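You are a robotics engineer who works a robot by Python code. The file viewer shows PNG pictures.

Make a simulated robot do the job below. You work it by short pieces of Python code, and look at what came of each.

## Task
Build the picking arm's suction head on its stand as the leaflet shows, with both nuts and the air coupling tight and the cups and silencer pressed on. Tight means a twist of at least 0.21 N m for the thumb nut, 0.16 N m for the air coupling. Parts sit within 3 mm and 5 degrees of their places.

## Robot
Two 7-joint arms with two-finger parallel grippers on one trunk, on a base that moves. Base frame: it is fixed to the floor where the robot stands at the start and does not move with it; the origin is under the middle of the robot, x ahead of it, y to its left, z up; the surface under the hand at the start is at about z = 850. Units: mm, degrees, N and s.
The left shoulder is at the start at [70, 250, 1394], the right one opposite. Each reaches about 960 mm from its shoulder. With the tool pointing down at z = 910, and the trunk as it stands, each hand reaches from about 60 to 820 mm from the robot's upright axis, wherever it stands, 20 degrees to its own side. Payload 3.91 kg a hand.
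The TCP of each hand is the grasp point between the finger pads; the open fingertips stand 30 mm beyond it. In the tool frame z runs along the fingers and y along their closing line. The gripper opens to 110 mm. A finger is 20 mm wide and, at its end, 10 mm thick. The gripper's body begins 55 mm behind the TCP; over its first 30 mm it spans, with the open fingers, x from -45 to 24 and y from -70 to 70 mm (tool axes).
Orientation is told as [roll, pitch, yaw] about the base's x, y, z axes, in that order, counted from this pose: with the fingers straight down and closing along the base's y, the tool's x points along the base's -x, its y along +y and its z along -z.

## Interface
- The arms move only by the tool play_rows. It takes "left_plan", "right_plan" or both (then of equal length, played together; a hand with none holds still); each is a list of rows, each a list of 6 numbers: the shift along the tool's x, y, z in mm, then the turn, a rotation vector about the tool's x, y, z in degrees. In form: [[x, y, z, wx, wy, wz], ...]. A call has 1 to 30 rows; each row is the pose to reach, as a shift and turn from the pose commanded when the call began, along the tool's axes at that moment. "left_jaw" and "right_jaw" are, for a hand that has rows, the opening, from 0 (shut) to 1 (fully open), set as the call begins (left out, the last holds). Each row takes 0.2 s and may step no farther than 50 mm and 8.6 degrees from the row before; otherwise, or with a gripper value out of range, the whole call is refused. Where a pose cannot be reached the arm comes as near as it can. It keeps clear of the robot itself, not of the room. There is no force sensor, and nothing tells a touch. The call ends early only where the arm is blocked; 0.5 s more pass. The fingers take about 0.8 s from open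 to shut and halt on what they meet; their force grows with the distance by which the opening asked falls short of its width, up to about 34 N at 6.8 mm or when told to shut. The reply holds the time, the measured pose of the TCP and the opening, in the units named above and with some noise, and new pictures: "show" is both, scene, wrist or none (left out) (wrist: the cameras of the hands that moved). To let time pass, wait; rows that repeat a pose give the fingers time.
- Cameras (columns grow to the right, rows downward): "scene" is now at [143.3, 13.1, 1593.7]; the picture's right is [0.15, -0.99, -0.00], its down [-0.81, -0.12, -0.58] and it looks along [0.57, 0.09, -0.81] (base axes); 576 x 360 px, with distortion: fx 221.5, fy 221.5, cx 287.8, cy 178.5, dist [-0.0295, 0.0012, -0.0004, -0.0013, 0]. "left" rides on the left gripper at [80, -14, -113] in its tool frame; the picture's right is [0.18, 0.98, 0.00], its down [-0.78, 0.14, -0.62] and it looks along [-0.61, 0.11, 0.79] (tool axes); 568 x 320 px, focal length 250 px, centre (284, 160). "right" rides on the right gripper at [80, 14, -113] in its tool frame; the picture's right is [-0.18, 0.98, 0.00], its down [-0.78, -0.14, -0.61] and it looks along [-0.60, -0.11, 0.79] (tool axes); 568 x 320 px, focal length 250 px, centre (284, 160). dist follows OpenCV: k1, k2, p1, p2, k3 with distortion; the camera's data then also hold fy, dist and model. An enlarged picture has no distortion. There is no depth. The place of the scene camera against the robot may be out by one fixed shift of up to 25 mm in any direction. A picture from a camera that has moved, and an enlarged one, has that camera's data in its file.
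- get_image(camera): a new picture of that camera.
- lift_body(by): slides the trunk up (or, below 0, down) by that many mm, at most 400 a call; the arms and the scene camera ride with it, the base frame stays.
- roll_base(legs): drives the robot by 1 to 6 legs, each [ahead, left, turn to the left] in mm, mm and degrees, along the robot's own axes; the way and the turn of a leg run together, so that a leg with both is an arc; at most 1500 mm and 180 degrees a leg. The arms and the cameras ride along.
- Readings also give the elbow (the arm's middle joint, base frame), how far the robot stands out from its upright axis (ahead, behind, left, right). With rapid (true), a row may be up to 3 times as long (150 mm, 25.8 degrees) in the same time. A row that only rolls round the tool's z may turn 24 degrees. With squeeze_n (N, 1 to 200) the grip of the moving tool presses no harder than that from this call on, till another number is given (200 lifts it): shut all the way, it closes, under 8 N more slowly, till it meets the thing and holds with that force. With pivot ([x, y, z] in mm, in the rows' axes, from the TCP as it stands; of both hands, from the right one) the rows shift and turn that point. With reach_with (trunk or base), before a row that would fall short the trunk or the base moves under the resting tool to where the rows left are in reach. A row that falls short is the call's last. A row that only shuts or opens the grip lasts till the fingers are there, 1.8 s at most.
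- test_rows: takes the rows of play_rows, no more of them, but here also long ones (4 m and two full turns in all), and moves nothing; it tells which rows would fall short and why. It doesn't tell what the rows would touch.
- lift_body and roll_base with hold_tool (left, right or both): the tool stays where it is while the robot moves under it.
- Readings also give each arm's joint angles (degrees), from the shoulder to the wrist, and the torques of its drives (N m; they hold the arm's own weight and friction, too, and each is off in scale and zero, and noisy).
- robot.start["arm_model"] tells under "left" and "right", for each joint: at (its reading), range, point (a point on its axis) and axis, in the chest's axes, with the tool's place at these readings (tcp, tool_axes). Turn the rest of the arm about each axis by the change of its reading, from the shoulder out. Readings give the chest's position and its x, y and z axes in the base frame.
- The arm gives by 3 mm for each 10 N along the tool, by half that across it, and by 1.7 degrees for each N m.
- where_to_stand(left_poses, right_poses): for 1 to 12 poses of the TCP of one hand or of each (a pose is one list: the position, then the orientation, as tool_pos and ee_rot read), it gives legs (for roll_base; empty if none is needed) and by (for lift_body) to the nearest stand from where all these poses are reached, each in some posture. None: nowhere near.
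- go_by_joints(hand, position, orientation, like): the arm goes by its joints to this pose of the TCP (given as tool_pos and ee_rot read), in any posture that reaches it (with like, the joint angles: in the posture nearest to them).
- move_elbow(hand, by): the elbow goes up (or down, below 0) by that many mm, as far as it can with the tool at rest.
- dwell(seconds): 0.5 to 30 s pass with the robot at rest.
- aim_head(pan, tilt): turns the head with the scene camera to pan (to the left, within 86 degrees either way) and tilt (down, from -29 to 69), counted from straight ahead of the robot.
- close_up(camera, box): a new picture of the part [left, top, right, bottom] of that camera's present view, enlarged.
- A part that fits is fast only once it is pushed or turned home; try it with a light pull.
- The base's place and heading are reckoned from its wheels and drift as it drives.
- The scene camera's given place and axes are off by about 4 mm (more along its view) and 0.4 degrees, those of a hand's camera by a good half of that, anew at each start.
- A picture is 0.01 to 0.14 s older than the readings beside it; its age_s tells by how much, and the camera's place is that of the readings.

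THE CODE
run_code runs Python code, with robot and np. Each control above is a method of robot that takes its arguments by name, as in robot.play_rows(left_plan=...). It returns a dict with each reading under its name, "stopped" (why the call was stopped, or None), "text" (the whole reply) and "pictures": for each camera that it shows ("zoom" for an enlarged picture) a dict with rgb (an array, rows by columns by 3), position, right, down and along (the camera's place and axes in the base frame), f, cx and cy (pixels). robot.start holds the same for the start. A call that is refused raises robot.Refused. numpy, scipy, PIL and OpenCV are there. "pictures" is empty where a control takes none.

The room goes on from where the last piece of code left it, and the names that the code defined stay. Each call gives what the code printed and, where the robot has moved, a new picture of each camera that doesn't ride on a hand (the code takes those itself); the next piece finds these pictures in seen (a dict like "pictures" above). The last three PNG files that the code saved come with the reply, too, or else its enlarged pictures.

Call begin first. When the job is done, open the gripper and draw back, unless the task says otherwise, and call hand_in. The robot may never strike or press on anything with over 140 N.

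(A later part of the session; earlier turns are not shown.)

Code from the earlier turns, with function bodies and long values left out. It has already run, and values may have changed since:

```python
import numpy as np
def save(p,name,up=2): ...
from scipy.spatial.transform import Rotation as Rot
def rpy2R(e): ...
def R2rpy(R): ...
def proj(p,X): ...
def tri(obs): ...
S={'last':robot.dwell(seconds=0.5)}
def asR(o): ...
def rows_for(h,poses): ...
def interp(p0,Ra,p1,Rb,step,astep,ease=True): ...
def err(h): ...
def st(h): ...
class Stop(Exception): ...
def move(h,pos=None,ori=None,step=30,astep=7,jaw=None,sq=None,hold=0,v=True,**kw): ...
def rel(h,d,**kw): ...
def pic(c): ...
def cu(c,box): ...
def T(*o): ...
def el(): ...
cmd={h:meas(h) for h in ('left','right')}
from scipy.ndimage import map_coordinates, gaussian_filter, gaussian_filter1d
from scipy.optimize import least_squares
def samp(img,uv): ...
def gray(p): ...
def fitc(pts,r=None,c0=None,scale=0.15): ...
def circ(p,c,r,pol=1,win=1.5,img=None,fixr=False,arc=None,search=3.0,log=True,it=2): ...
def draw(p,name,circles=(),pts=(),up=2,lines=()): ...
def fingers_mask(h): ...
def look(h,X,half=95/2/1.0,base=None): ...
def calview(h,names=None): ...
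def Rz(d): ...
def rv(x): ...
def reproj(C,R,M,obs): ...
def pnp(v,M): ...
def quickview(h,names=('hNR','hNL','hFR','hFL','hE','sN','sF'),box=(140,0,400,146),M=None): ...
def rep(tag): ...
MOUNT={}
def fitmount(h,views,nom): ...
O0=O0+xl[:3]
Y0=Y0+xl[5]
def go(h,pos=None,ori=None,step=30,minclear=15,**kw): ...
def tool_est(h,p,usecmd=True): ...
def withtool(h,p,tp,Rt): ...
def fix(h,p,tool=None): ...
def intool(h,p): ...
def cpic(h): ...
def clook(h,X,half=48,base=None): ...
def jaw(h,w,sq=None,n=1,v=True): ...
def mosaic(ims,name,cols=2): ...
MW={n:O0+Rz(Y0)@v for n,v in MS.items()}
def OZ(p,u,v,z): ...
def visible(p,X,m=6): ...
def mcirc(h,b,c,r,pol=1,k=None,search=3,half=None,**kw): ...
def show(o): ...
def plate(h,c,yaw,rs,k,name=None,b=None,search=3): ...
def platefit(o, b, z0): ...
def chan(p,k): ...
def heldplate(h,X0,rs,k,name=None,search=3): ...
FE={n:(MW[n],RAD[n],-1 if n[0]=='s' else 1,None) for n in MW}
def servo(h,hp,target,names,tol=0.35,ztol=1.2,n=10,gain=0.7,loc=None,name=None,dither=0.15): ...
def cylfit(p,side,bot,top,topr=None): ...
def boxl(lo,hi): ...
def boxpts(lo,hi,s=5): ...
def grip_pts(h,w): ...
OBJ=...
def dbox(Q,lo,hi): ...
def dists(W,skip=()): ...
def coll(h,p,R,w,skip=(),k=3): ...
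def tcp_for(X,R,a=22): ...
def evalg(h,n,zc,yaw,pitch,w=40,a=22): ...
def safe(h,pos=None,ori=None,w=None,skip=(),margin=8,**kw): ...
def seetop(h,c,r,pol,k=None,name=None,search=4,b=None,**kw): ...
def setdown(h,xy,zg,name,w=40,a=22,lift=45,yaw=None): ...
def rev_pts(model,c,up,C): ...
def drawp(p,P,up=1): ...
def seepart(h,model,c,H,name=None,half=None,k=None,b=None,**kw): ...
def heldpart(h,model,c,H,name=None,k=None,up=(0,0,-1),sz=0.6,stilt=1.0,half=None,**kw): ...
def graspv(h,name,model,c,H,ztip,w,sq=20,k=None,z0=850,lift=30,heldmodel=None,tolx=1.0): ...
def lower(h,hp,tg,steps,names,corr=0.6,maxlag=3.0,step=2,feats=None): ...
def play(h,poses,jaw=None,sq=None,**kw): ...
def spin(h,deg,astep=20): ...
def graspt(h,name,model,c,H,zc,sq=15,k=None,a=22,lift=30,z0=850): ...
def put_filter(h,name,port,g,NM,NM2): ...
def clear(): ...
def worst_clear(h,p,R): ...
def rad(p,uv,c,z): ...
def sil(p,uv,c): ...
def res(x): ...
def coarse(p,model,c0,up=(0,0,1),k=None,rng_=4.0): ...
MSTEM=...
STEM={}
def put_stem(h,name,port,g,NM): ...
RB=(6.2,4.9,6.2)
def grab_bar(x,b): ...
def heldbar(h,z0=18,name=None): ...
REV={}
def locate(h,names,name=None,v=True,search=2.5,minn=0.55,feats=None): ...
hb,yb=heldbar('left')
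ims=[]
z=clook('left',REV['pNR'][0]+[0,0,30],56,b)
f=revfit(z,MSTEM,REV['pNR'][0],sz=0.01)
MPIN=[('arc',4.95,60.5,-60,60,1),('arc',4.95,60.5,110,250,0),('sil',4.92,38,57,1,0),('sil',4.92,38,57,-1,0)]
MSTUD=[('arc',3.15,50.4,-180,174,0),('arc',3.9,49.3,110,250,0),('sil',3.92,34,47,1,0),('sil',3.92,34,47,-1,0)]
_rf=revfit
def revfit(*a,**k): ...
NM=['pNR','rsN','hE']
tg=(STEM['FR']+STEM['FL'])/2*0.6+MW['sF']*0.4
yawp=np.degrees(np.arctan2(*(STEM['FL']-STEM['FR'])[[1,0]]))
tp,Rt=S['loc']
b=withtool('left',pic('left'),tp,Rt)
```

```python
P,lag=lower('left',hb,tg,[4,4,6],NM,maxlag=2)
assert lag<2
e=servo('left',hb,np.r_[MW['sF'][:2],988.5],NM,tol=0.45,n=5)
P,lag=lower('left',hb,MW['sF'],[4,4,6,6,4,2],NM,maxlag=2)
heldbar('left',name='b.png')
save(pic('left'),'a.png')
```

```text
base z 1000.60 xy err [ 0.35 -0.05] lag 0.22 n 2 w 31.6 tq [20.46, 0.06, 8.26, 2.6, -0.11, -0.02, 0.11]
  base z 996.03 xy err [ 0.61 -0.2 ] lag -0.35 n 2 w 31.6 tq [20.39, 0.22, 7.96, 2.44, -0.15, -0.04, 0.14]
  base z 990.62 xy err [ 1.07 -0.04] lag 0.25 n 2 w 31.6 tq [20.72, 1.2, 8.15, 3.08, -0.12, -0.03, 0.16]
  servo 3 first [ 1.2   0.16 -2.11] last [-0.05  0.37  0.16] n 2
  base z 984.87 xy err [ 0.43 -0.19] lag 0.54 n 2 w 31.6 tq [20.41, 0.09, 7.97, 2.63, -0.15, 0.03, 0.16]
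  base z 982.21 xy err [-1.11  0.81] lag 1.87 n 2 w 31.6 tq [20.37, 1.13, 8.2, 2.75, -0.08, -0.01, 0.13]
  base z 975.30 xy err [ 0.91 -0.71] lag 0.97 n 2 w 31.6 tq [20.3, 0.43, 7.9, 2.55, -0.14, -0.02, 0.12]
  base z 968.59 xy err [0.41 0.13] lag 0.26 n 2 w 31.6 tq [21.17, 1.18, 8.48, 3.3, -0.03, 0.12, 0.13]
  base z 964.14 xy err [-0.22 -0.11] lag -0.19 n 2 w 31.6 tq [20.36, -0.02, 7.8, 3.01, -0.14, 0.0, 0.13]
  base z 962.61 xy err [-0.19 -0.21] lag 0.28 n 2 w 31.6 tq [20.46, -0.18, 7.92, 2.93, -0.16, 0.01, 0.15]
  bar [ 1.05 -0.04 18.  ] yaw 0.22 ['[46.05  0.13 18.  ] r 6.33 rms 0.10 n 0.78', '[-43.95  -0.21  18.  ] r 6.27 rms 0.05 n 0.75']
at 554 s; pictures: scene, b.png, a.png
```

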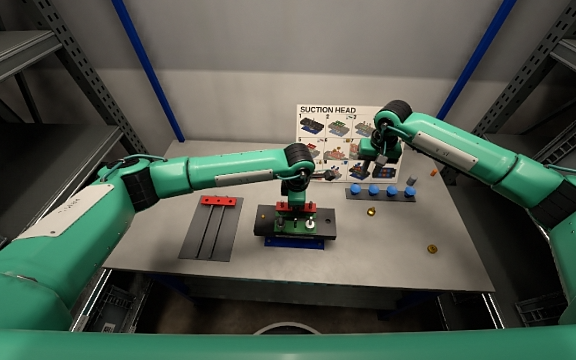

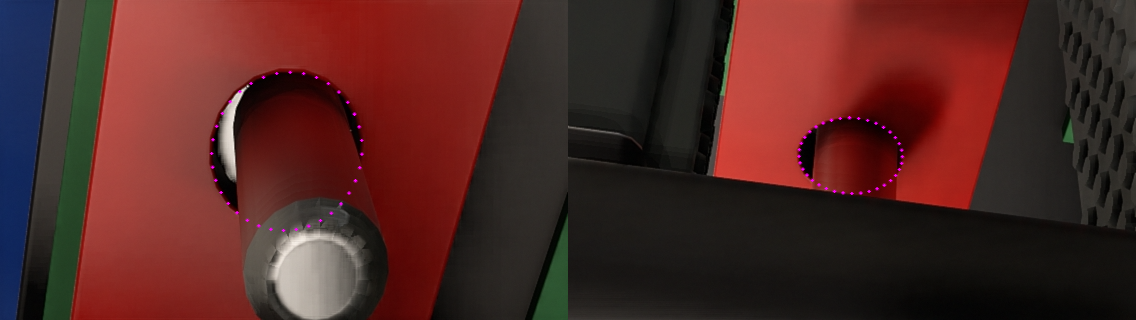

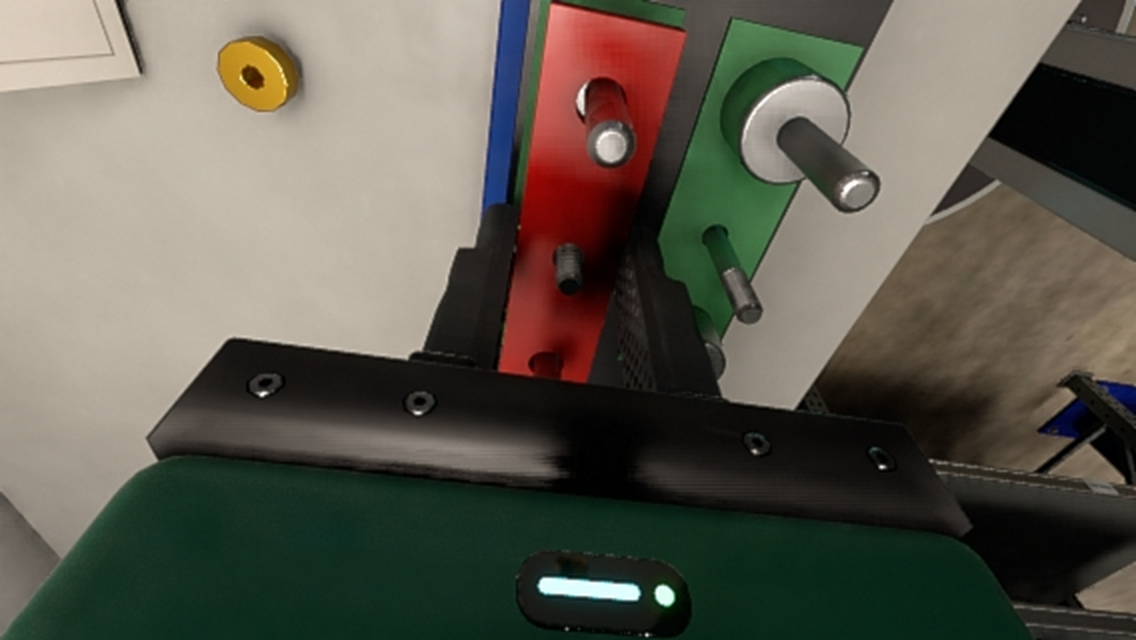

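```python
jaw('left',39)
move('left',cmd['left'][0]+[0,0,30],rpy2R([0,0,86.5]),step=6,v=False)
safe('left',[596.4,198,1045],step=15,margin=5)
safe('left',[575,205,1055],step=15,jaw=80)
tp,Rt=locate('left',['sN','sF','rsN','rsF','hE']); b=withtool('left',pic('left'),tp,Rt); ims=[]
for p_ in STEM:
    c0=REV['p'+p_][0]
    if visible(b,c0+[0,0,62],15):
        z=clook('left',c0+[0,0,55],48,b); f=revfit(z,MPIN,c0,sz=0.01); print(p_,f['c']-MW['h'+p_]); ims.append(drawp(z,f['P']))
        if f['inl']>0.8: STEM[p_]=f['c']; REV['p'+p_]=(f['c'],MPIN,62,None)
mosaic(ims+[b['rgb']],'b.png')
safe('left',[679,486,1000],[0,0,86.4],step=30,jaw=42)
safe('left',[679,486,920],step=15)
o,b=plate('left',[679,486,876],-3.6,RB,'red',search=4)
x,e=platefit([o[0],dict(o[1],n=0),o[2]],b,876); print(x,e,'tool',b['tool'][0],'bar-tool',x[:3]-b['tool'][0])
```

```text
left t 554.4 pos [596.6, 198.4, 980.5] rot [0.0, -0.1, 87.1] w 38.7 err [1.69 0.58 0.52] [0.2  0.04 0.35] q [64.4, 14.3, -87.5, 91.9, -115.3, 86.9, -15.4]
left at [597.6, 199.4, 1045.3] [-0.1, -0.1, 86.7] w 38.7 room (19.5, 'finger', 'studF') elb (248, 90) q67 [92.1, -14.0]
left at [576.6, 205.0, 1055.6] [0.1, -0.2, 86.5] w 79.8 room (37.2, 'finger', 'pinNL') elb (237, 90) q67 [93.5, -10.9]
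  loc ['sF', 'rsN', 'rsF'] tool [ 575.65  205.1  1056.57] vs est [-0.2   0.09  1.13  0.    0.03 -0.06] res [1.7 1.2 0.5]
  fit [593.08 149.94 931.  ] tilt [ 0. -0.] inl 0.62 [(0.03, 0.2), (-0.11, 0.5), (-0.13, 0.8), (-0.01, 1.0)]
FR [-0.44 -2.1   3.  ]
  fit [598.26 240.28 931.  ] tilt [-0.  0.] inl 0.73 [(-0.06, 0.7), (-0.15, 0.5), (0.05, 0.9), (-0.02, 0.9)]
FL [-0.98 -1.57  3.  ]
  fit [544.3  246.22 931.  ] tilt [-0. -0.] inl 0.68 [(-0.05, 0.5), (-0.05, 1.0), (-0.05, 0.9), (-0.22, 0.3)]
NL [-1.06  0.94  3.  ]
  fit [540.72 154.57 931.  ] tilt [-0.  0.] inl 0.59 [(-0.01, 0.6), (0.02, 0.7), (0.22, 0.0), (0.03, 1.0)]
NR [ 1.09 -0.9   3.  ]
left at [681.5, 486.4, 1002.0] [-0.1, 0.2, 86.5] w 42.0 room (21.5, 'finger', 'pinNL') elb (77, 91) q67 [81.5, -46.2]
left at [677.5, 485.7, 920.4] [-0.1, 0.2, 86.5] w 42.0 room (15.0, 'finger', 'tray') elb (90, 92) q67 [74.3, -47.9]
-45 [673.89 437.27 876.  ] r 6.18 rms 0.04 n 1.00
0 [676.76 482.12 876.  ] r 4.89 rms 0.07 n 0.74
45 [679.66 526.89 876.  ] r 6.25 rms 0.04 n 0.97
[676.75 482.24 875.66  -3.69] [ 0.    0.03 -0.   -0.03 -0.34] tool [677.64 486.05 920.92] bar-tool [ -0.89  -3.81 -45.26]
at 563 s; pictures: scene, b.png
```

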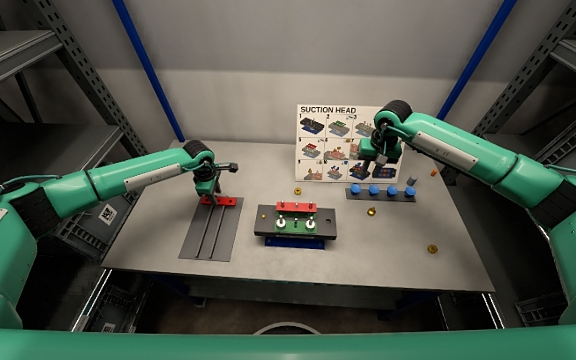

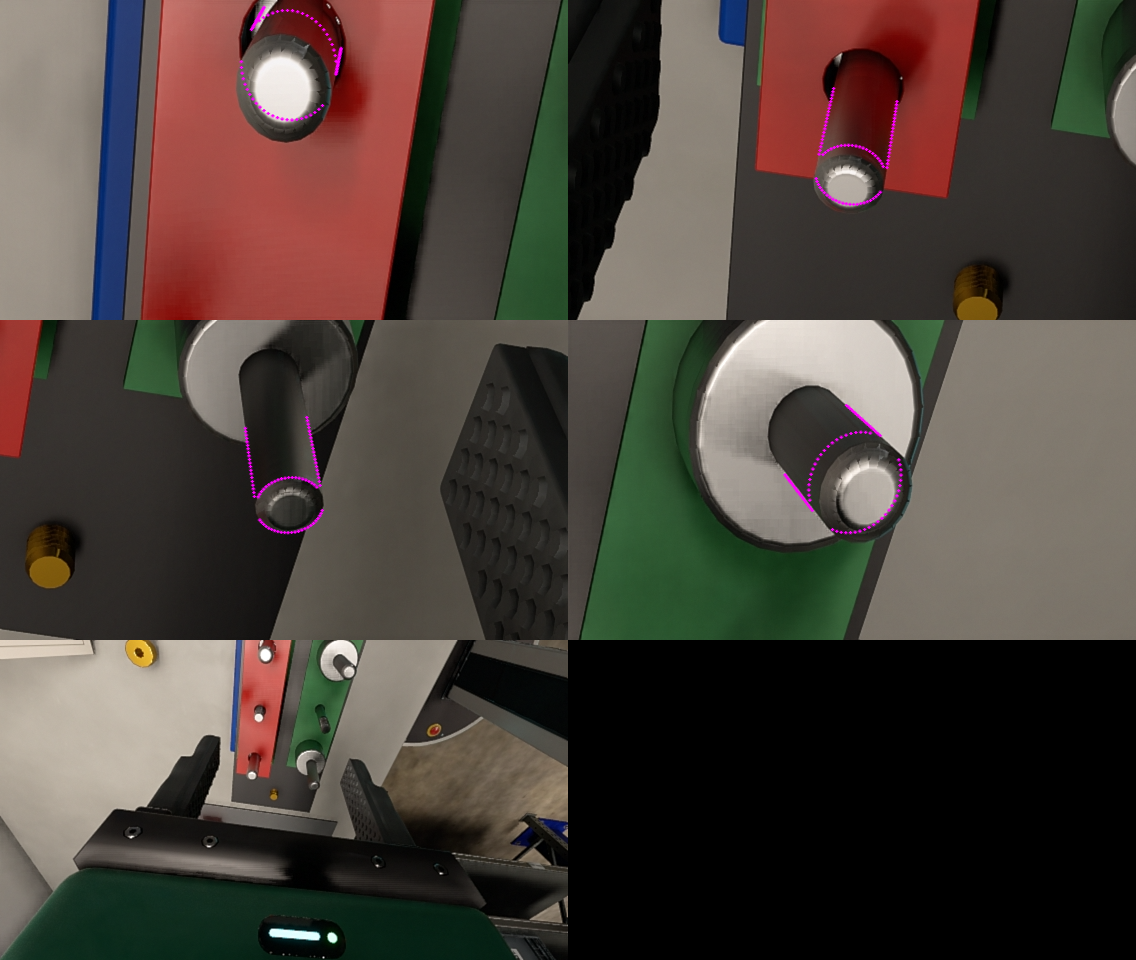

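```python
STEM={'FR':np.array([593.78,152.0,931]),'FL':np.array([598.55,241.21,931]),'NL':np.array([544.8,245.52,931]),'NR':np.array([539.79,155.17,931])}
for p_ in STEM: del REV['p'+p_]
d=x[:3]-b['tool'][0]
safe('left',cmd['left'][0]+[d[0],d[1],d[2]+17.5],step=6,skip=('tray','table'))
o,b=plate('left',x[:3],-3.6,RB,'red'); x,e=platefit([o[0],dict(o[1],n=0),o[2]],b,876); d=x[:3]-b['tool'][0]; print(d)
if abs(d[0])>0.8: rel('left',[d[0]*.8,d[1]*.8,0])
jaw('left',0,sq=25)
rel('left',[0,0,28],step=8)
hb,yb=heldbar('left',name='b.png'); del OBJ['nip']; OBJ['nip']=(576.1,303.4,5,939)
safe('left',[660,460,1052],step=25,skip=('tray',))
safe('left',[542.5,201,1052],[0,0,86.6+yb],step=30,skip=('tray',))
safe('left',[542.5,201,1030],step=10)
NM=['sF','rsF','hE']
tp,Rt=locate('left',NM,'a.png'); print(tp+Rt@hb,R2rpy(Rt)[2]-yb)
```

```text
left at [678.6, 482.4, 893.0] [-0.1, 0.2, 86.5] w 42.0 room (80.6, 'cam', 'stand') elb (98, 89) q67 [71.9, -48.5]
-45 [674.41 437.51 875.66] r 6.19 rms 0.04 n 1.00
0 [676.4  480.09 875.66] r 4.65 rms 0.37 n 0.49
45 [680.19 527.29 875.66] r 6.24 rms 0.06 n 0.74
[ -1.34   0.23 -17.31]
left t 564.6 pos [677.1, 482.3, 893.8] rot [-0.1, 0.2, 86.5] w 42.0 err [ 0.06 -0.08  1.56] [-0.21 -0.09  0.1 ] q [58.8, 40.1, -85.0, 82.9, -112.4, 71.9, -48.3]
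left t 565.9 pos [677.0, 482.3, 893.7] rot [0.1, 0.3, 86.5] w 31.8 err [-0.04 -0.08  1.46] [-0.29  0.12  0.1 ] q [58.8, 40.0, -85.0, 82.8, -112.3, 72.0, -48.4]
left t 567.1 pos [678.4, 483.7, 921.3] rot [0.1, 0.2, 86.5] w 31.8 err [1.36 1.32 1.06] [-0.19  0.11  0.1 ] q [60.6, 41.4, -84.3, 85.6, -111.2, 74.5, -47.7]
  bar [-0.15 -0.16 17.05] yaw 0.17 ['[44.6   0.08 18.  ] r 6.24 rms 0.04 n 0.97', '[-46.06  -0.19  18.  ] r 6.33 rms 0.05 n 0.74']
left at [662.0, 460.1, 1052.6] [0.1, 0.3, 86.5] w 31.8 room (51.2, 'finger', 'table') elb (73, 89) q67 [87.3, -40.6]
left at [543.2, 198.9, 1051.4] [0.3, 0.1, 87.0] w 31.8 room (29.0, 'finger', 'pinNL') elb (241, 89) q67 [94.7, -6.1]
left at [543.0, 201.2, 1030.6] [-0.2, -0.1, 87.0] w 31.8 room (24.7, 'finger', 'studN') elb (241, 93) q67 [92.8, -6.7]
  loc ['sF', 'rsF'] tool [ 542.71  200.83 1030.45] vs est [-0.3  -0.1  -0.13 -0.    0.01 -0.  ] res [1.1 1. ]
[ 542.95  200.99 1013.4 ] 86.85779365597087
at 573 s; pictures: scene, b.png, a.png
```

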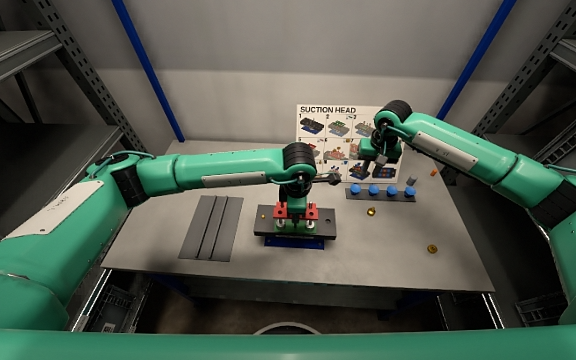

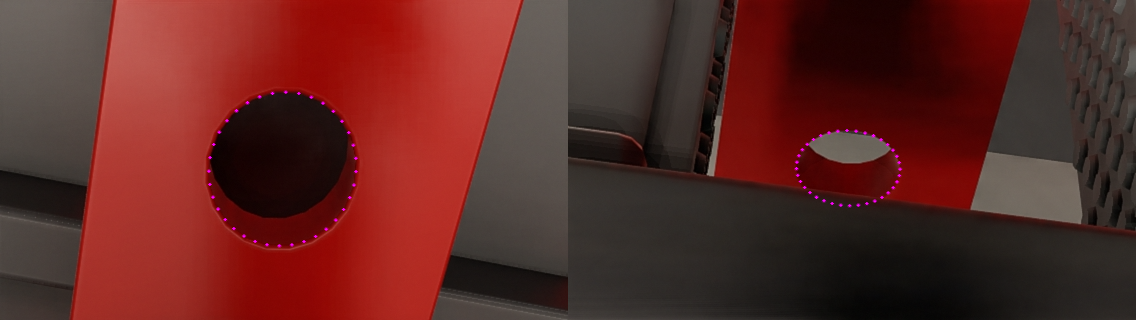

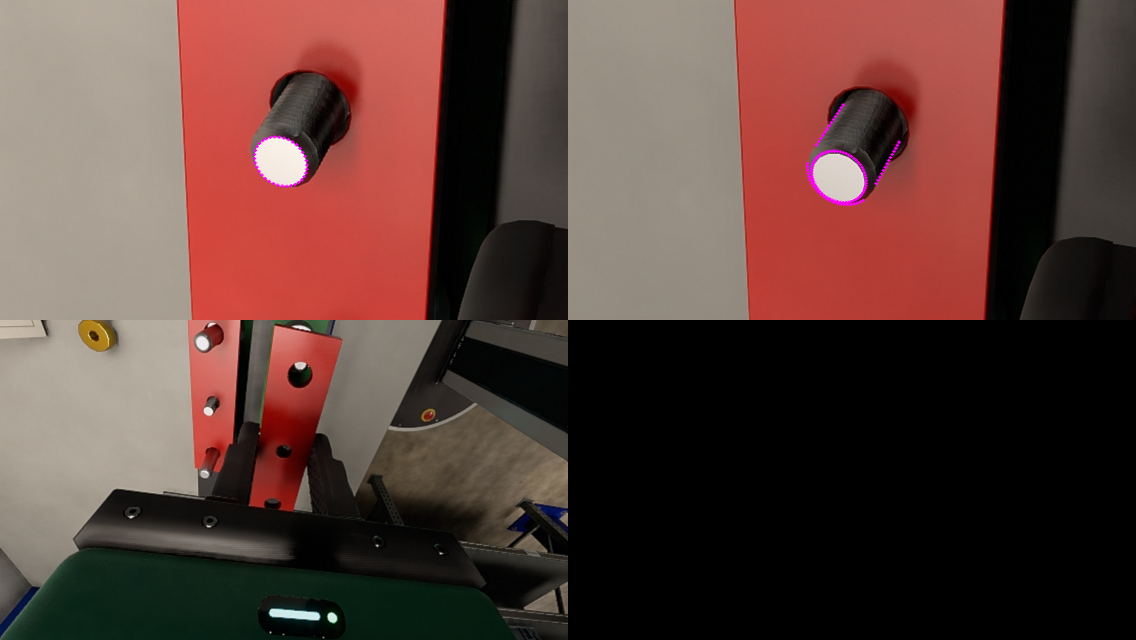

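```python
tg=(STEM['NR']+STEM['NL'])/2*0.6+MW['sN']*0.4; tg[2]=1004
e=servo('left',hb,tg,NM,tol=0.35)
P,lag=lower('left',hb,tg,[4,4,6],NM,maxlag=2)
assert lag<2
e=servo('left',hb,np.r_[MW['sN'][:2],988.5],NM,tol=0.45,n=5)
P,lag=lower('left',hb,MW['sN'],[4,4,6,6,4,2],NM,maxlag=2.5)
hb2,_=heldbar('left',z0=17)
save(pic('left'),'b.png',1)
assert P[2]<963.5 and abs(hb2[2]-hb[2])<1.5
jaw('left',38)
move('left',cmd['left'][0]+[0,0,30],step=6,v=False)
safe('left',[542.5,201,1050],step=15,margin=5)
OBJ['barN1']=(*MW['sN'][:2],20,962); OBJ['barF1']=(*MW['sF'][:2],20,962)
safe('left',[560,200,1075],[0,0,-3.65],step=15,jaw=60)
b=cpic('left'); save(clook('left',[569,198,960],110,b),'a.png')
```

```text
servo 10 first [-0.58 -0.63 -9.4 ] last [-0.15 -0.71  0.79] n 2
  base z 999.49 xy err [0.48 0.41] lag 0.28 n 2 w 31.8 tq [19.31, 1.4, 7.96, 3.31, -0.15, 0.04, 0.19]
  base z 995.82 xy err [ 0.29 -0.92] lag 0.62 n 2 w 31.8 tq [19.24, 0.35, 7.86, 3.02, -0.12, 0.02, 0.14]
  base z 990.25 xy err [0.31 0.11] lag 1.04 n 2 w 31.8 tq [19.32, 0.26, 7.96, 3.39, -0.14, -0.01, 0.15]
  servo 2 first [ 0.43  0.13 -1.74] last [ 0.23  0.18 -0.29] n 2
  base z 984.64 xy err [0.   0.32] lag -0.16 n 2 w 31.8 tq [19.26, 0.25, 7.81, 3.07, -0.12, 0.03, 0.14]
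  base z 980.64 xy err [-0.46  0.5 ] lag -0.15 n 2 w 31.8 tq [18.91, 0.2, 7.81, 3.13, -0.12, 0.03, 0.16]
  base z 973.97 xy err [-0.08 -0.55] lag -0.82 n 1 w 31.8 tq [19.29, 0.38, 7.72, 3.07, -0.06, -0.04, 0.11]
  base z 968.18 xy err [-0.62 -0.92] lag -0.62 n 2 w 31.8 tq [18.91, 0.76, 7.81, 3.34, -0.14, -0.01, 0.14]
  base z 964.51 xy err [-0.69  0.12] lag -0.28 n 2 w 31.8 tq [18.81, 0.08, 7.59, 3.17, -0.14, -0.02, 0.15]
  base z 963.07 xy err [0.29 0.21] lag 0.28 n 2 w 31.8 tq [19.06, 1.16, 7.73, 3.84, -0.13, -0.02, 0.19]
  bar [-0.19 -0.13 16.91] yaw 0.14 ['[44.79 -0.01 17.  ] r 6.28 rms 0.05 n 0.76', '[-45.27  -0.23  17.  ] r 6.30 rms 0.06 n 0.81']
left t 586.7 pos [541.8, 200.6, 980.1] rot [-0.1, -0.2, 87.0] w 37.7 err [1.54 1.17 1.28] [ 0.19 -0.09  0.23] q [62.5, 16.1, -88.9, 101.0, -117.6, 88.7, -8.2]
left at [543.2, 201.5, 1051.3] [-0.2, -0.2, 87.0] w 37.7 room (17.0, 'finger', 'studN') elb (241, 90) q67 [94.3, -6.1]
left at [560.5, 199.0, 1075.1] [0.2, -0.2, -3.5] w 59.6 room (39.7, 'finger', 'pinFR') elb (240, 91) q67 [88.4, -96.0]
at 592 s; pictures: scene, b.png, a.png
```

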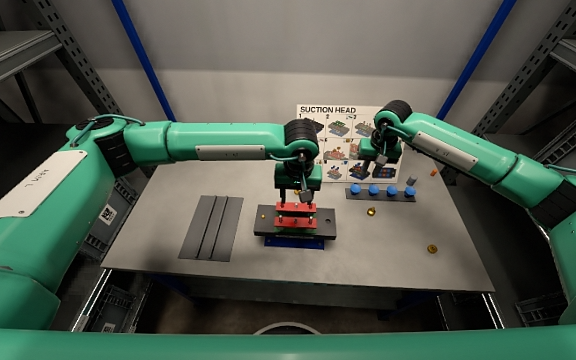

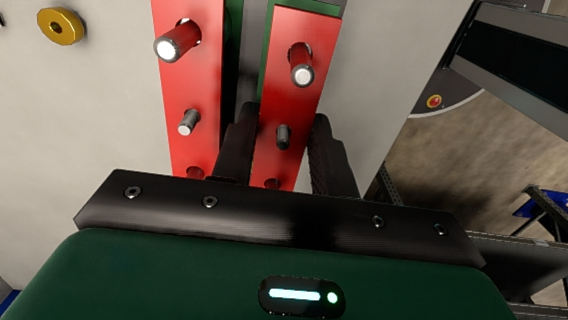

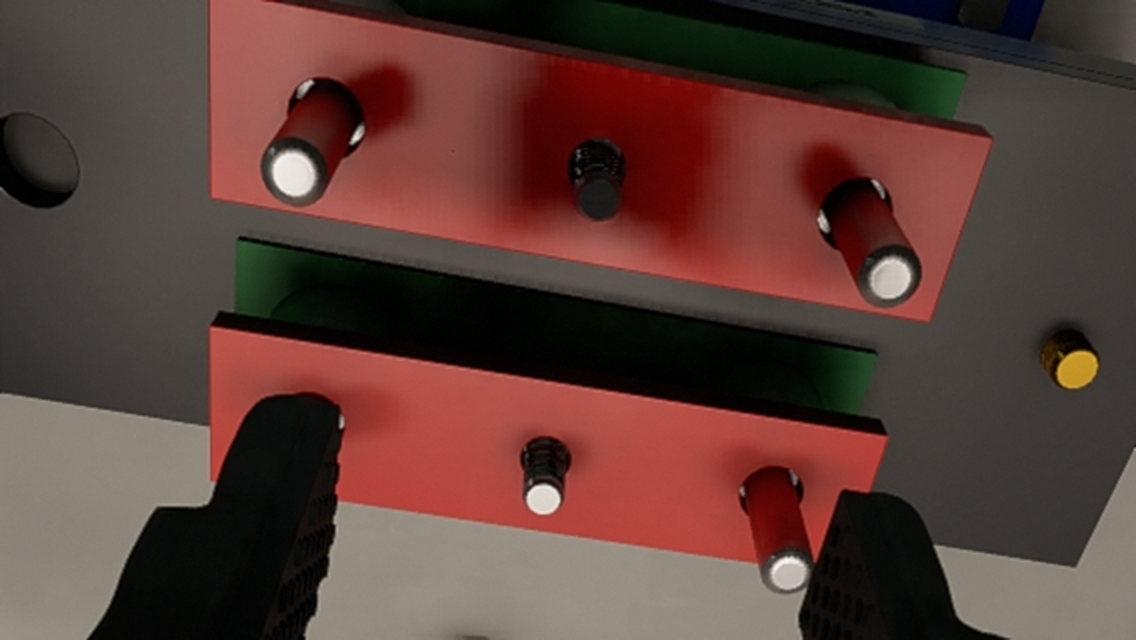

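```python
del OBJ['barN1'],OBJ['barF1']
_dists=dists
def dists(W,skip=()):
    D=_dists(W,tuple(skip)+('tray',))
    if 'tray' not in skip: D['tray']=dbox(W,[465,410,850],[715,560,868]).min()
    if 'bars' not in skip: D['bars']=dbox((W-O0)@Rz(Y0),[-43,-64,0],[43,64,34]).min()
    return D
R=rpy2R([0,0,-3.65])
safe('left',[700,182,1050],R,step=25,jaw=48); bn0=cpic('left'); zn0=clook('left',[739,182,858],48,bn0)
safe('left',[739,182,980],R,step=15); safe('left',[739,182,915],R,step=15)
bn=cpic('left'); zn=clook('left',[739,182,858],48,bn); save(zn,'a.png'); save(zn0,'b.png')
```

```text
left at [701.6, 181.5, 1050.8] [0.2, -0.1, -3.5] w 47.7 room (42.2, 'finger', 'pinFR') elb (295, 91) q67 [84.3, -117.2]
left at [741.2, 182.3, 979.8] [0.2, -0.1, -3.5] w 47.7 room (82.3, 'finger', 'leaflet') elb (331, 91) q67 [78.2, -126.3]
left at [741.7, 182.0, 915.3] [0.2, -0.1, -3.5] w 47.7 room (21.5, 'finger', 'nut1') elb (351, 91) q67 [72.9, -129.7]
at 597 s; pictures: scene, a.png, b.png
```

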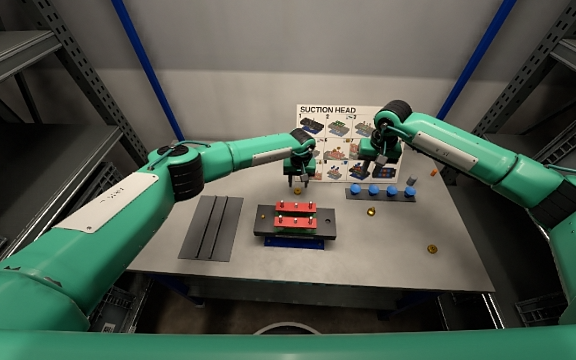

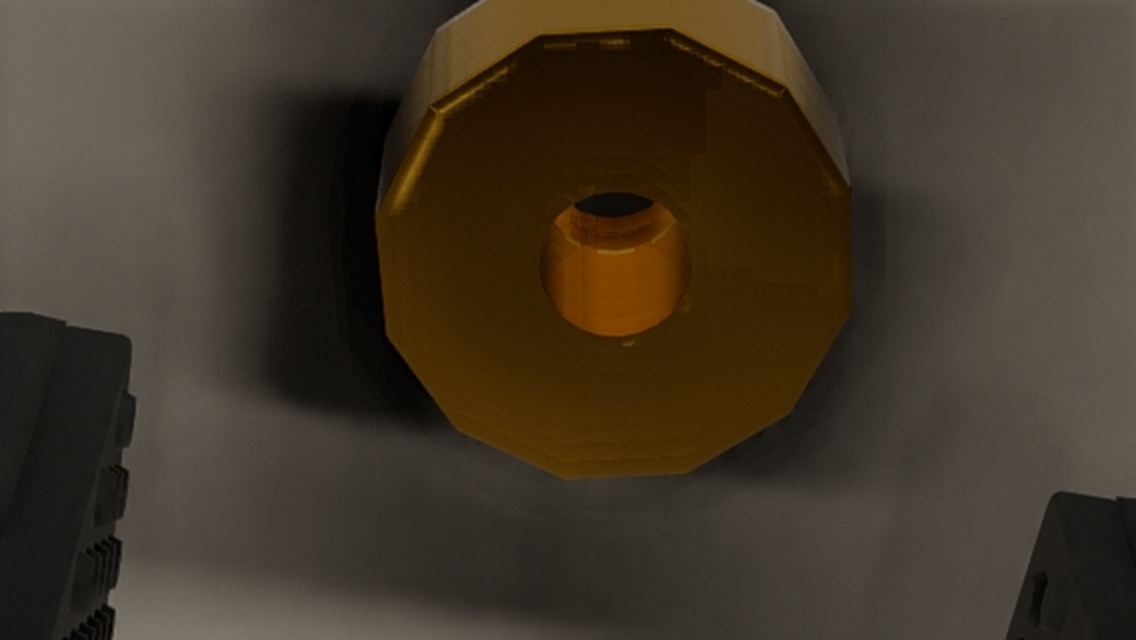

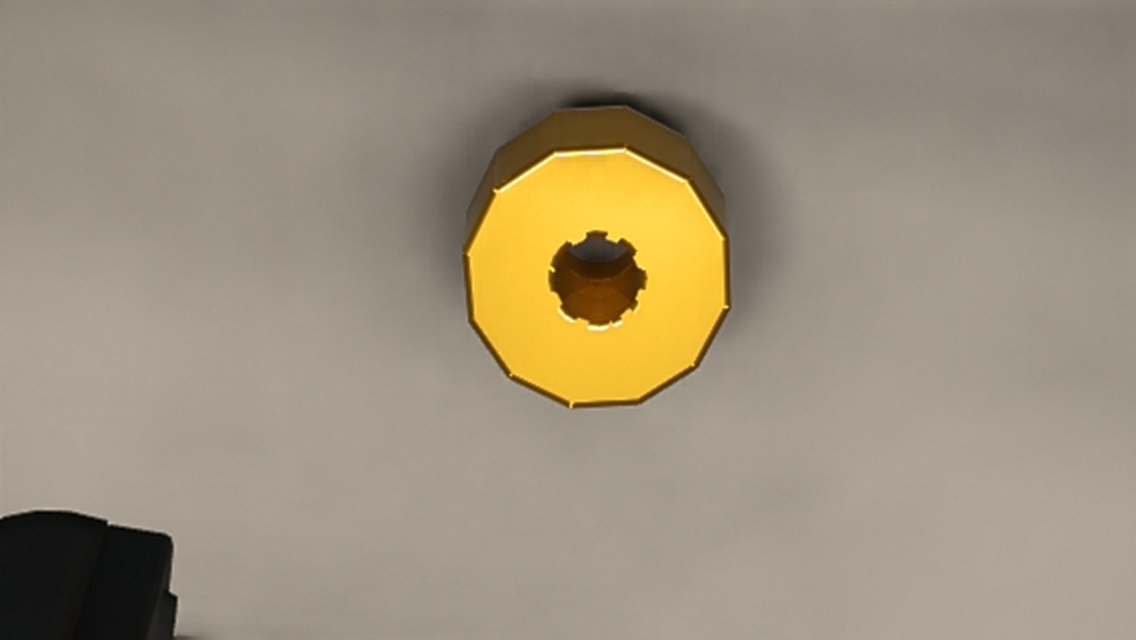

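```python
A=[(553,150),(625,145),(690,179),(727,239),(731,308),(697,368),(640,404),(571,409),(509,376),(469,319),(463,252),(496,189)]
B=[(541,32),(668,27),(786,90),(851,188),(852,310),(792,413),(687,473),(567,480),(455,428),(386,334),(375,215),(433,107)]
for H in (13,14,15,16):
    for p,Q in ((zn0,A),(zn,B)):
        X=np.array([OZ(p,*q,849.7+H) for q in Q]); c=X.mean(0); d=(X-c)[:,:2]; a=np.degrees(np.angle(np.exp(12j*np.arctan2(d[:,1],d[:,0])).sum()))/12
        print(H,c,np.linalg.norm(d,axis=1).mean().round(2),'corner angle',a.round(1))
    Xb=np.array([OZ(zn0,*q,849.7) for q in ((556,110),(626,106))]); Xt=np.array([OZ(zn0,*q,849.7+H) for q in A[:2]]); print('   bottom-top',(Xb-Xt).mean(0))
print('bore',np.linalg.norm(OZ(zn,541,266,864)-OZ(zn,690,266,864))/2)
```

```text
13 [732.61 184.43 862.7 ] 14.07 corner angle -5.3
13 [733.02 184.13 862.7 ] 14.41 corner angle -5.2
   bottom-top [  0.18   0.17 -13.  ]
14 [732.24 184.39 863.7 ] 14.02 corner angle -5.3
14 [732.58 184.06 863.7 ] 14.32 corner angle -5.2
   bottom-top [  0.51   0.2  -14.  ]
15 [731.87 184.35 864.7 ] 13.97 corner angle -5.3
15 [732.15 184.   864.7 ] 14.24 corner angle -5.2
   bottom-top [  0.83   0.23 -15.  ]
16 [731.5  184.31 865.7 ] 13.93 corner angle -5.3
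16 [731.71 183.93 865.7 ] 14.15 corner angle -5.2
   bottom-top [  1.16   0.26 -16.  ]
bore 4.373814300116367
at 597 s; pictures: none, as the robot has not moved
```

```python
def poly_pts(c,phi,af,N=12,sides=None):
    t=np.linspace(-0.7,0.7,7)*af*np.tan(np.pi/N); P=[];Nn=[]
    for k in range(N):
        a=np.radians(phi)+2*np.pi*k/N; n=np.array([np.cos(a),np.sin(a),0]); tt=np.array([-n[1],n[0],0])
        P.append(c+af*n+np.outer(t,tt)); Nn.append(np.tile(n,(7,1)))
    return np.concatenate(P),np.concatenate(Nn)
def polyfit(p,c0,af=13.9,phi=None,rg=2.5,keep=None,N=12,v=True,freer=False):
    """centre and flat-normal angle of a horizontal N-gon at height c0[2]"""
    g=gaussian_filter(np.log(gray(p)+10),0.8); g2=gaussian_filter(chan(p,'gold'),0.8)/6; c0=np.array(c0,float)
    def grad(P,Nn,d): return np.abs(samp(g,proj(p,P+d*Nn))-samp(g,proj(p,P-d*Nn)))+np.abs(samp(g2,proj(p,P+d*Nn))-samp(g2,proj(p,P-d*Nn)))
    dx=np.arange(-rg,rg+.01,0.2); G=np.stack(np.meshgrid(dx,dx),-1).reshape(-1,2); G=np.c_[G,np.zeros(len(G))]; best=(-1,)
    for ph in (np.arange(0,360/N,2.5) if phi is None else phi+np.arange(-5,5.1,2.5)):
        P,Nn=poly_pts(c0,ph,af,N); m=np.ones(len(P),bool) if keep is None else keep(P,Nn)
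        s=np.sqrt(grad(P[m][None]+G[:,None],Nn[m][None],0.15)).mean(1); j=s.argmax()
        if s[j]>best[0]: best=(s[j],c0+G[j],ph)
    x=np.r_[best[1][:2],best[2],af]
    for w in (0.4,0.3):
        P,Nn=poly_pts(np.r_[x[:2],c0[2]],x[2],x[3],N); m=np.ones(len(P),bool) if keep is None else keep(P,Nn)
        ss=np.arange(-w,w,0.02); Q=P[:,None]+Nn[:,None]*ss[None,:,None]; d=grad(Q,Nn[:,None],0.08); j=d.argmax(1); ok=m&(j>0)&(j<len(ss)-1); E=P+Nn*ss[j][:,None]
        def res(x):
            P2,N2=poly_pts(np.r_[x[:2],c0[2]],x[2],x[3],N); return np.r_[((P2-E)*N2).sum(1)[ok],(x[3]-af)*(0.01 if freer else 1)]
        s=least_squares(res,x,loss='cauchy',f_scale=0.08); x=s.x
    inl=(np.abs(s.fun[:-1])<0.15).sum()/m.sum(); c=np.r_[x[:2],c0[2]]
    if v: print('  poly',c,'phi',round(x[2]%(360/N),1),'af',round(x[3],2),'inl',round(inl,2))
    return dict(c=c,phi=x[2]%(360/N),af=x[3],inl=inl,P=poly_pts(c,x[2],x[3],N)[0][m])
def seenut(h,c,b=None,name=None,**kw):
    b=b or cpic(h); z=clook(h,c,60,b); f=polyfit(z,c,**kw); f['b']=b; f['im']=drawp(z,f['P'])
    if name: mosaic([f['im'],b['rgb']],name)
    return f
f=seenut('left',[732.9,184.2,862.3],name='b.png',freer=True); OBJ['nut1']=(732.9,184.2,15,863)
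safe('left',[732.9,184.2,905],[0,0,9.8],step=10,jaw=42)
f=seenut('left',[732.9,184.2,862.3],freer=True); tp,Rt=f['b']['tool']; print(R2rpy(Rt))
safe('left',cmd['left'][0]+np.r_[f['c'][:2],883.2]-tp,step=6,skip=('nut1','table'))
f=seenut('left',f['c'],name='a.png',freer=True); tp,Rt=f['b']['tool']; print(tp,Rt.T@(f['c']-tp))
```

```text
poly [733.27 184.16 862.3 ] phi 9.9 af 13.99 inl 0.87
left at [735.3, 185.4, 905.0] [0.1, -0.1, 10.0] w 41.6 room (14.9, 'finger', 'nut1') elb (351, 91) q67 [72.5, -115.8]
  poly [733.33 186.04 862.3 ] phi 9.8 af 13.95 inl 0.93
[ 0.1  -0.08 10.04]
left at [734.1, 185.1, 883.5] [0.0, 0.0, 9.9] w 41.6 room (20.1, 'cam', 'bars') elb (358, 91) q67 [70.7, -117.1]
  poly [735.2  185.62 862.3 ] phi 10.2 af 14.04 inl 0.87
[734.1  185.36 883.32] [-1.12  0.04 21.02]
at 599 s; pictures: scene, b.png, a.png
```

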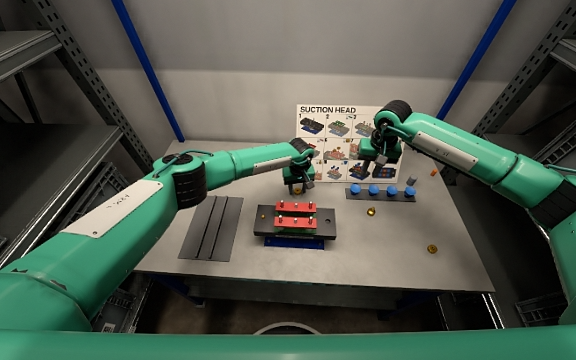

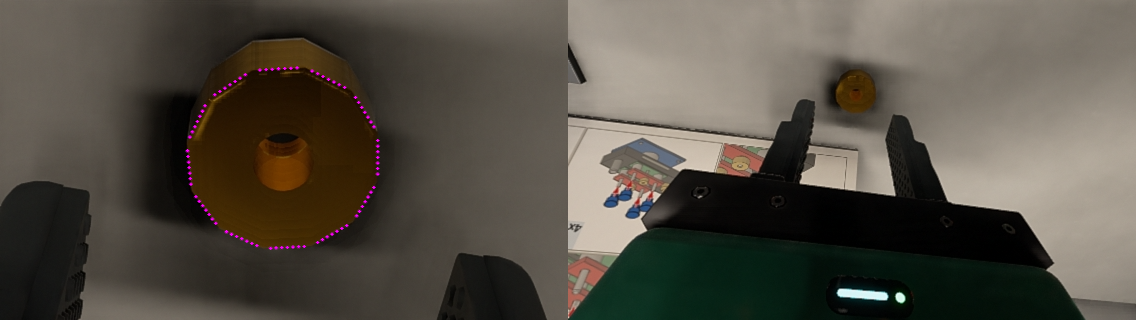

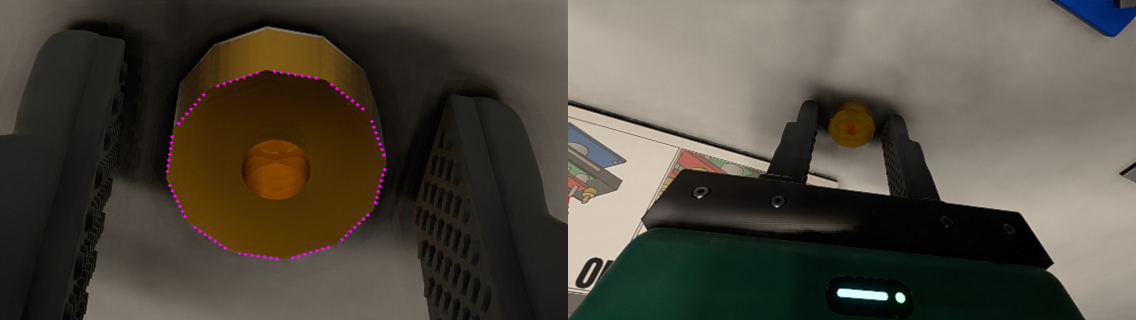

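```python
def grab_nut(h,f,af=14.0,sq=25):
    for i in range(6):
        tp,Rt=f['b']['tool']; d=f['c']-tp; dt=Rt.T@d; print('  nut in tool',dt)
        if abs(dt[0])<0.45 and abs(dt[1])<0.6 or i==5: break
        rel(h,[d[0]*.7,d[1]*.7,0],v=False); f=seenut(h,f['c'],phi=f['phi'],v=False,af=af)
    print('width',jaw(h,0,sq=sq,v=False)); rel(h,[0,0,25],step=8,v=False)
    return dt
def heldnut(h,z0,name=None,af=14.0):
    b=intool(h,pic(h)); z=clook(h,[0,0,z0],60,b)
    f=polyfit(z,[0,0,z0],af=af,phi=0,keep=lambda P,N:np.abs(N[:,0])>0.4,freer=True)
    C=b['position']; c=C+(f['c']-C)*af/f['af']; print('  by size',c)
    if name: mosaic([drawp(z,f['P']),b['rgb']],name)
    return f['c'],c
dt=grab_nut('left',f)
hn,hn2=heldnut('left',dt[2],'a.png')
```

```text
nut in tool [-1.12  0.04 21.02]
  nut in tool [-0.68 -0.02 21.05]
  nut in tool [-0.52  0.11 20.87]
  nut in tool [-0.55  0.35 20.87]
  nut in tool [ 1.01 -0.47 20.54]
  nut in tool [-0.17 -0.39 20.46]
width 27.1
  poly [ 0.54  0.34 20.46] phi 30.0 af 13.9 inl 0.94
  by size [ 0.    0.44 21.38]
at 604 s; pictures: scene, a.png
```

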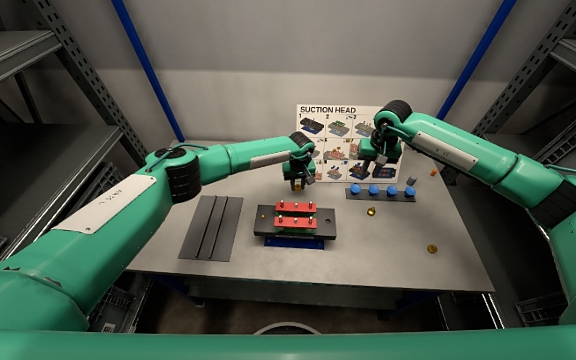

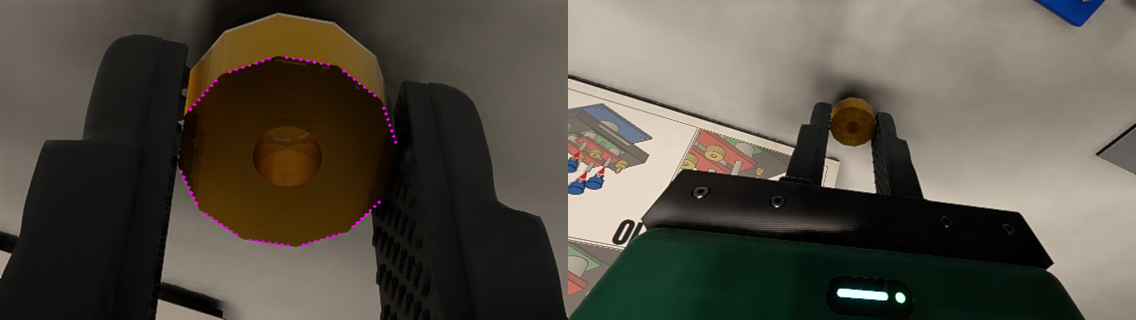

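```python
del OBJ['nut1']; hn=np.array([0.2,0.3,33.5]); R=rpy2R([0,0,-3.65])
safe('left',[725,184,1050],R,step=20)
safe('left',[596.4,197,1050],R,step=25)
safe('left',[596.4,197,1020],R,step=10,skip=('studF',))
NM=['sN','rsN','hE']
locate('left',NM,'a.png')
tg=MW['sF']+[0,0,2.5]
e=servo('left',hn,tg,NM,tol=0.3)
P,lag=lower('left',hn,tg,[3,2,2,2,2],NM,maxlag=1.6)
heldnut('left',21,'b.png')
```

```text
left at [726.1, 185.8, 1049.4] [0.1, 0.1, -3.2] w 27.1 room (35.4, 'cam', 'pinFR') elb (306, 92) q67 [84.1, -121.4]
left at [599.0, 197.8, 1052.7] [0.2, 0.1, -3.1] w 27.1 room (31.5, 'finger', 'pinFR') elb (252, 92) q67 [85.7, -101.8]
left at [599.0, 197.7, 1020.0] [0.2, 0.1, -3.1] w 27.1 room (16.4, 'finger', 'pinFL') elb (250, 92) q67 [83.4, -102.4]
  loc ['sN', 'rsN', 'hE'] tool [ 598.28  199.02 1020.88] vs est [-0.04  1.07  0.52 -0.01  0.03 -0.07] res [0.4 1.  0.5]
  servo 5 first [-1.63 -2.49 -6.48] last [-0.18 -0.21  0.65] n 3
  base z 978.07 xy err [-0.35 -0.22] lag 0.82 n 3 w 27.1 tq [20.33, 0.66, 7.68, 0.63, -0.17, -0.12, 0.12]
  base z 978.07 xy err [-0.35 -0.21] lag 2.82 n 3 w 27.1 tq [19.15, 0.86, 6.69, 0.45, -0.14, -0.17, 0.16]
  contact
  poly [ 0.26  0.4  21.  ] phi 0.0 af 13.97 inl 0.77
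  by size [ 0.07  0.43 21.33]
at 612 s; pictures: scene, a.png, b.png
```

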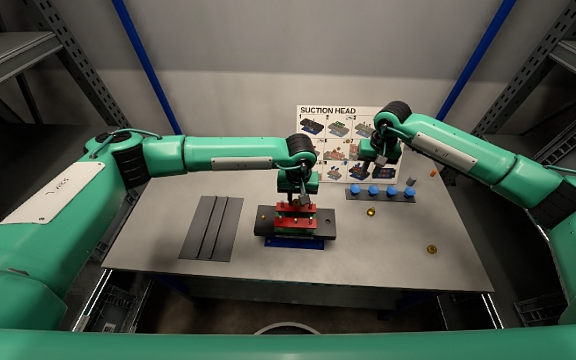

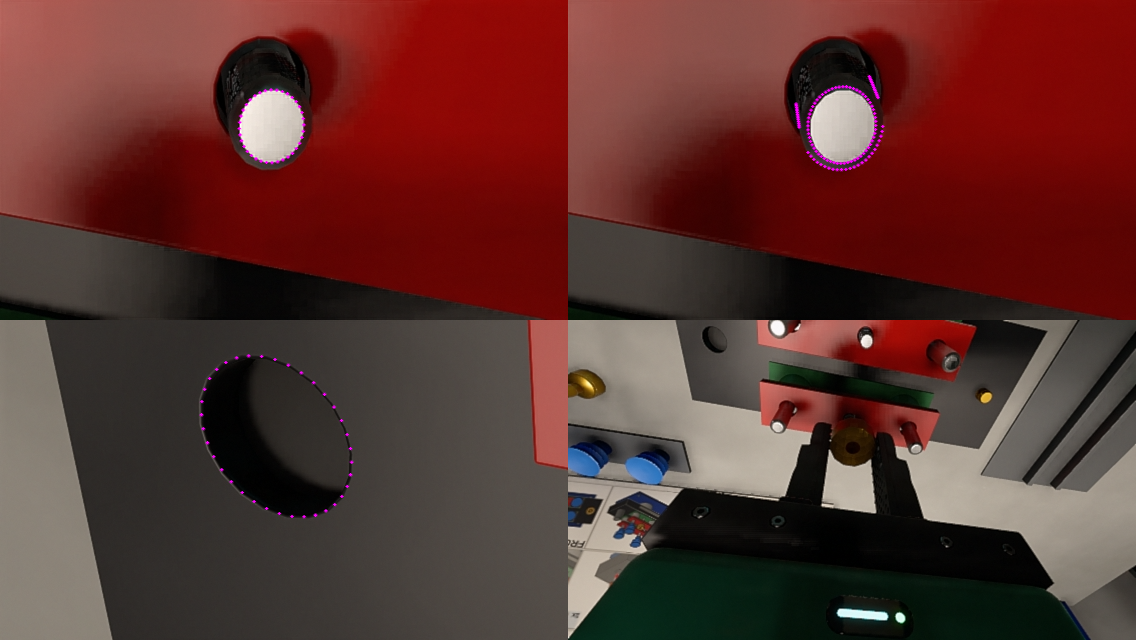

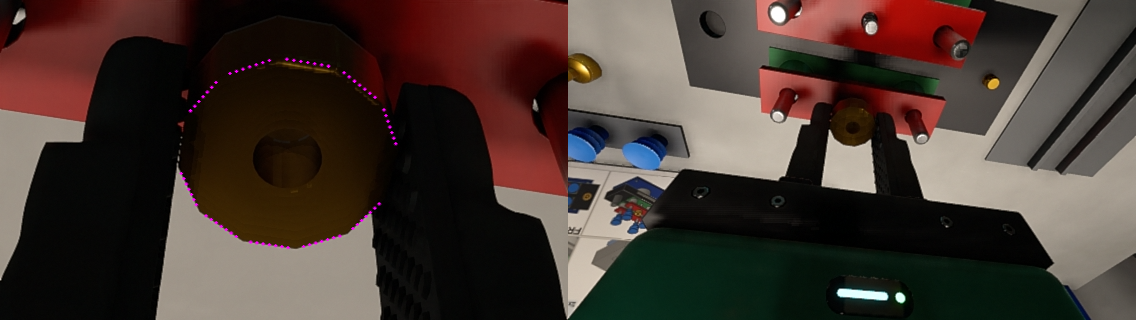

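```python
def turn(h,deg,dz=0,hp=(0,0,0),astep=15,**kw):
    """turn about the tool's axis through tool point hp; +deg = counter-clockwise from above"""
    hp=np.array([hp[0],hp[1],0.]); left=deg
    while abs(left)>1e-6:
        d=float(np.clip(left,-165,165)); left-=d; n=int(np.ceil(abs(d)/astep)); p,R=cmd[h]
        r=play(h,[(p+[0,0,dz*d/deg*(i+1)/n],R@Rz(-d*(i+1)/n)) for i in range(n)],**kw)
        if r['stopped']: raise Stop(r['stopped'])
    return r
def rep(h,hp,NM,tg,tag=''):
    tp,Rt=locate(h,NM,v=False); P=tp+Rt@hp; r=S['last']
    print(tag,f'base z {P[2]:.2f} off {P[:2]-tg[:2]} cmdz-true {cmd[h][0][2]-tp[2]:.2f} n {S["nloc"]} yaw {R2rpy(Rt)[2]:.1f} yawlag {Rot.from_matrix(Rt@cmd[h][1].T).as_rotvec(degrees=True)} w {r[h+"_width"]} q7 {r[h+"_joint angles"][6]} tq {r[h+"_joint torques"]}')
    return P
rep('left',hn,NM,tg,'start')
turn('left',90); rep('left',hn,NM,tg,'+90')
turn('left',-90); rep('left',hn,NM,tg,'0')
turn('left',-55); rep('left',hn,NM,tg,'-55')
heldnut('left',21,'b.png')
```

```text
start base z 978.06 off [0.35 0.22] cmdz-true -3.50 n 3 yaw -3.2 yawlag [0.07 0.08 0.43] w 27.1 q7 -102.4 tq [19.15, 0.86, 6.69, 0.45, -0.14, -0.17, 0.16]
+90 base z 977.77 off [-0.13 -0.06] cmdz-true -3.21 n 2 yaw 86.8 yawlag [ 0.24 -0.15  0.42] w 27.1 q7 -15.1 tq [18.58, 0.53, 6.74, 1.62, -0.09, -0.07, 0.17]
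0 base z 978.00 off [0.73 0.17] cmdz-true -3.44 n 3 yaw -3.1 yawlag [-0.23 -0.29  0.55] w 27.1 q7 -102.2 tq [19.5, 2.62, 6.1, 0.66, -0.08, 0.35, 0.12]
-55 base z 977.51 off [ 1.01 -0.34] cmdz-true -2.95 n 3 yaw -58.1 yawlag [-0.25 -0.31  0.53] w 27.1 q7 -156.1 tq [18.48, 1.03, 5.37, 0.72, 0.12, 0.22, 0.08]
  poly [ 0.01  0.39 21.  ] phi 29.9 af 13.91 inl 0.79
  by size [-0.52  0.48 21.9 ]
at 616 s; pictures: scene, b.png
```

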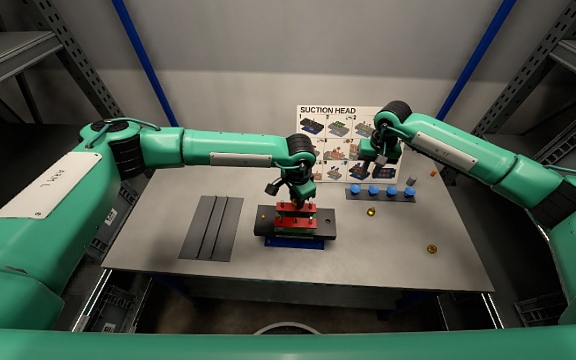

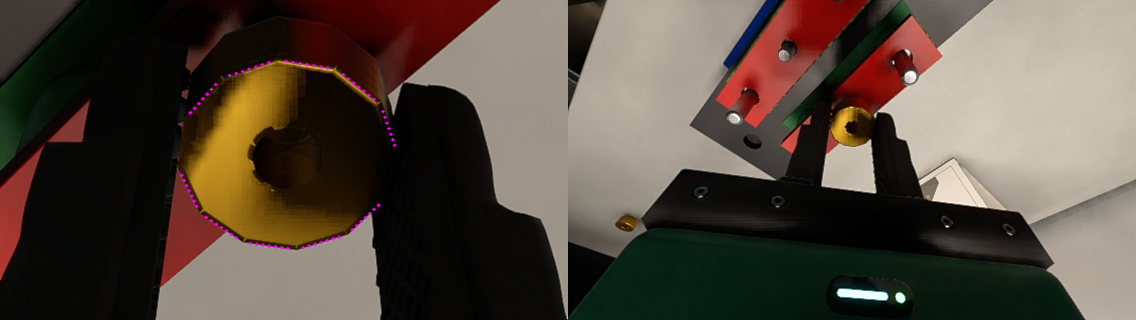

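```python
turn('left',55); rep('left',hn,NM,tg,'0')
turn('left',90,dz=0.7); rep('left',hn,NM,tg,'+90')
turn('left',160); rep('left',hn,NM,tg,'+250')
turn('left',-160); rep('left',hn,NM,tg,'+90')
turn('left',-90,dz=-0.7); rep('left',hn,NM,tg,'0')
heldnut('left',21,'b.png')
```

```text
0 base z 975.27 off [2.01 0.12] cmdz-true -0.71 n 3 yaw -3.4 yawlag [-0.1  -0.01  0.24] w 27.1 q7 -102.6 tq [20.43, -0.11, 7.24, 2.68, 0.3, 0.56, 0.17]
+90 base z 975.59 off [-0.16  2.25] cmdz-true -0.33 n 2 yaw 86.3 yawlag [ 0.2   0.11 -0.01] w 27.1 q7 -15.5 tq [20.13, -1.71, 8.44, 3.21, -0.11, -1.26, 0.19]
+250 base z 975.64 off [-0.33 -1.12] cmdz-true -0.38 n 3 yaw -113.3 yawlag [-0.14  0.28  0.37] w 27.1 q7 136.8 tq [19.56, 1.34, 6.96, 3.64, -0.57, 0.79, 0.17]
+90 base z 975.22 off [-0.24  1.01] cmdz-true 0.05 n 2 yaw 86.8 yawlag [0.21 0.21 0.49] w 27.1 q7 -13.7 tq [21.36, -0.7, 9.76, 2.76, -0.11, -1.03, 0.13]
0 base z 974.51 off [0.95 0.33] cmdz-true 0.05 n 3 yaw -3.7 yawlag [ 0.12 -0.1  -0.09] w 27.1 q7 -101.9 tq [20.63, 0.07, 7.85, 2.61, 0.33, -0.01, 0.12]
  poly [-0.4   0.44 21.  ] phi 28.6 af 13.98 inl 0.7
  by size [-0.52  0.46 21.2 ]
at 626 s; pictures: scene, b.png
```

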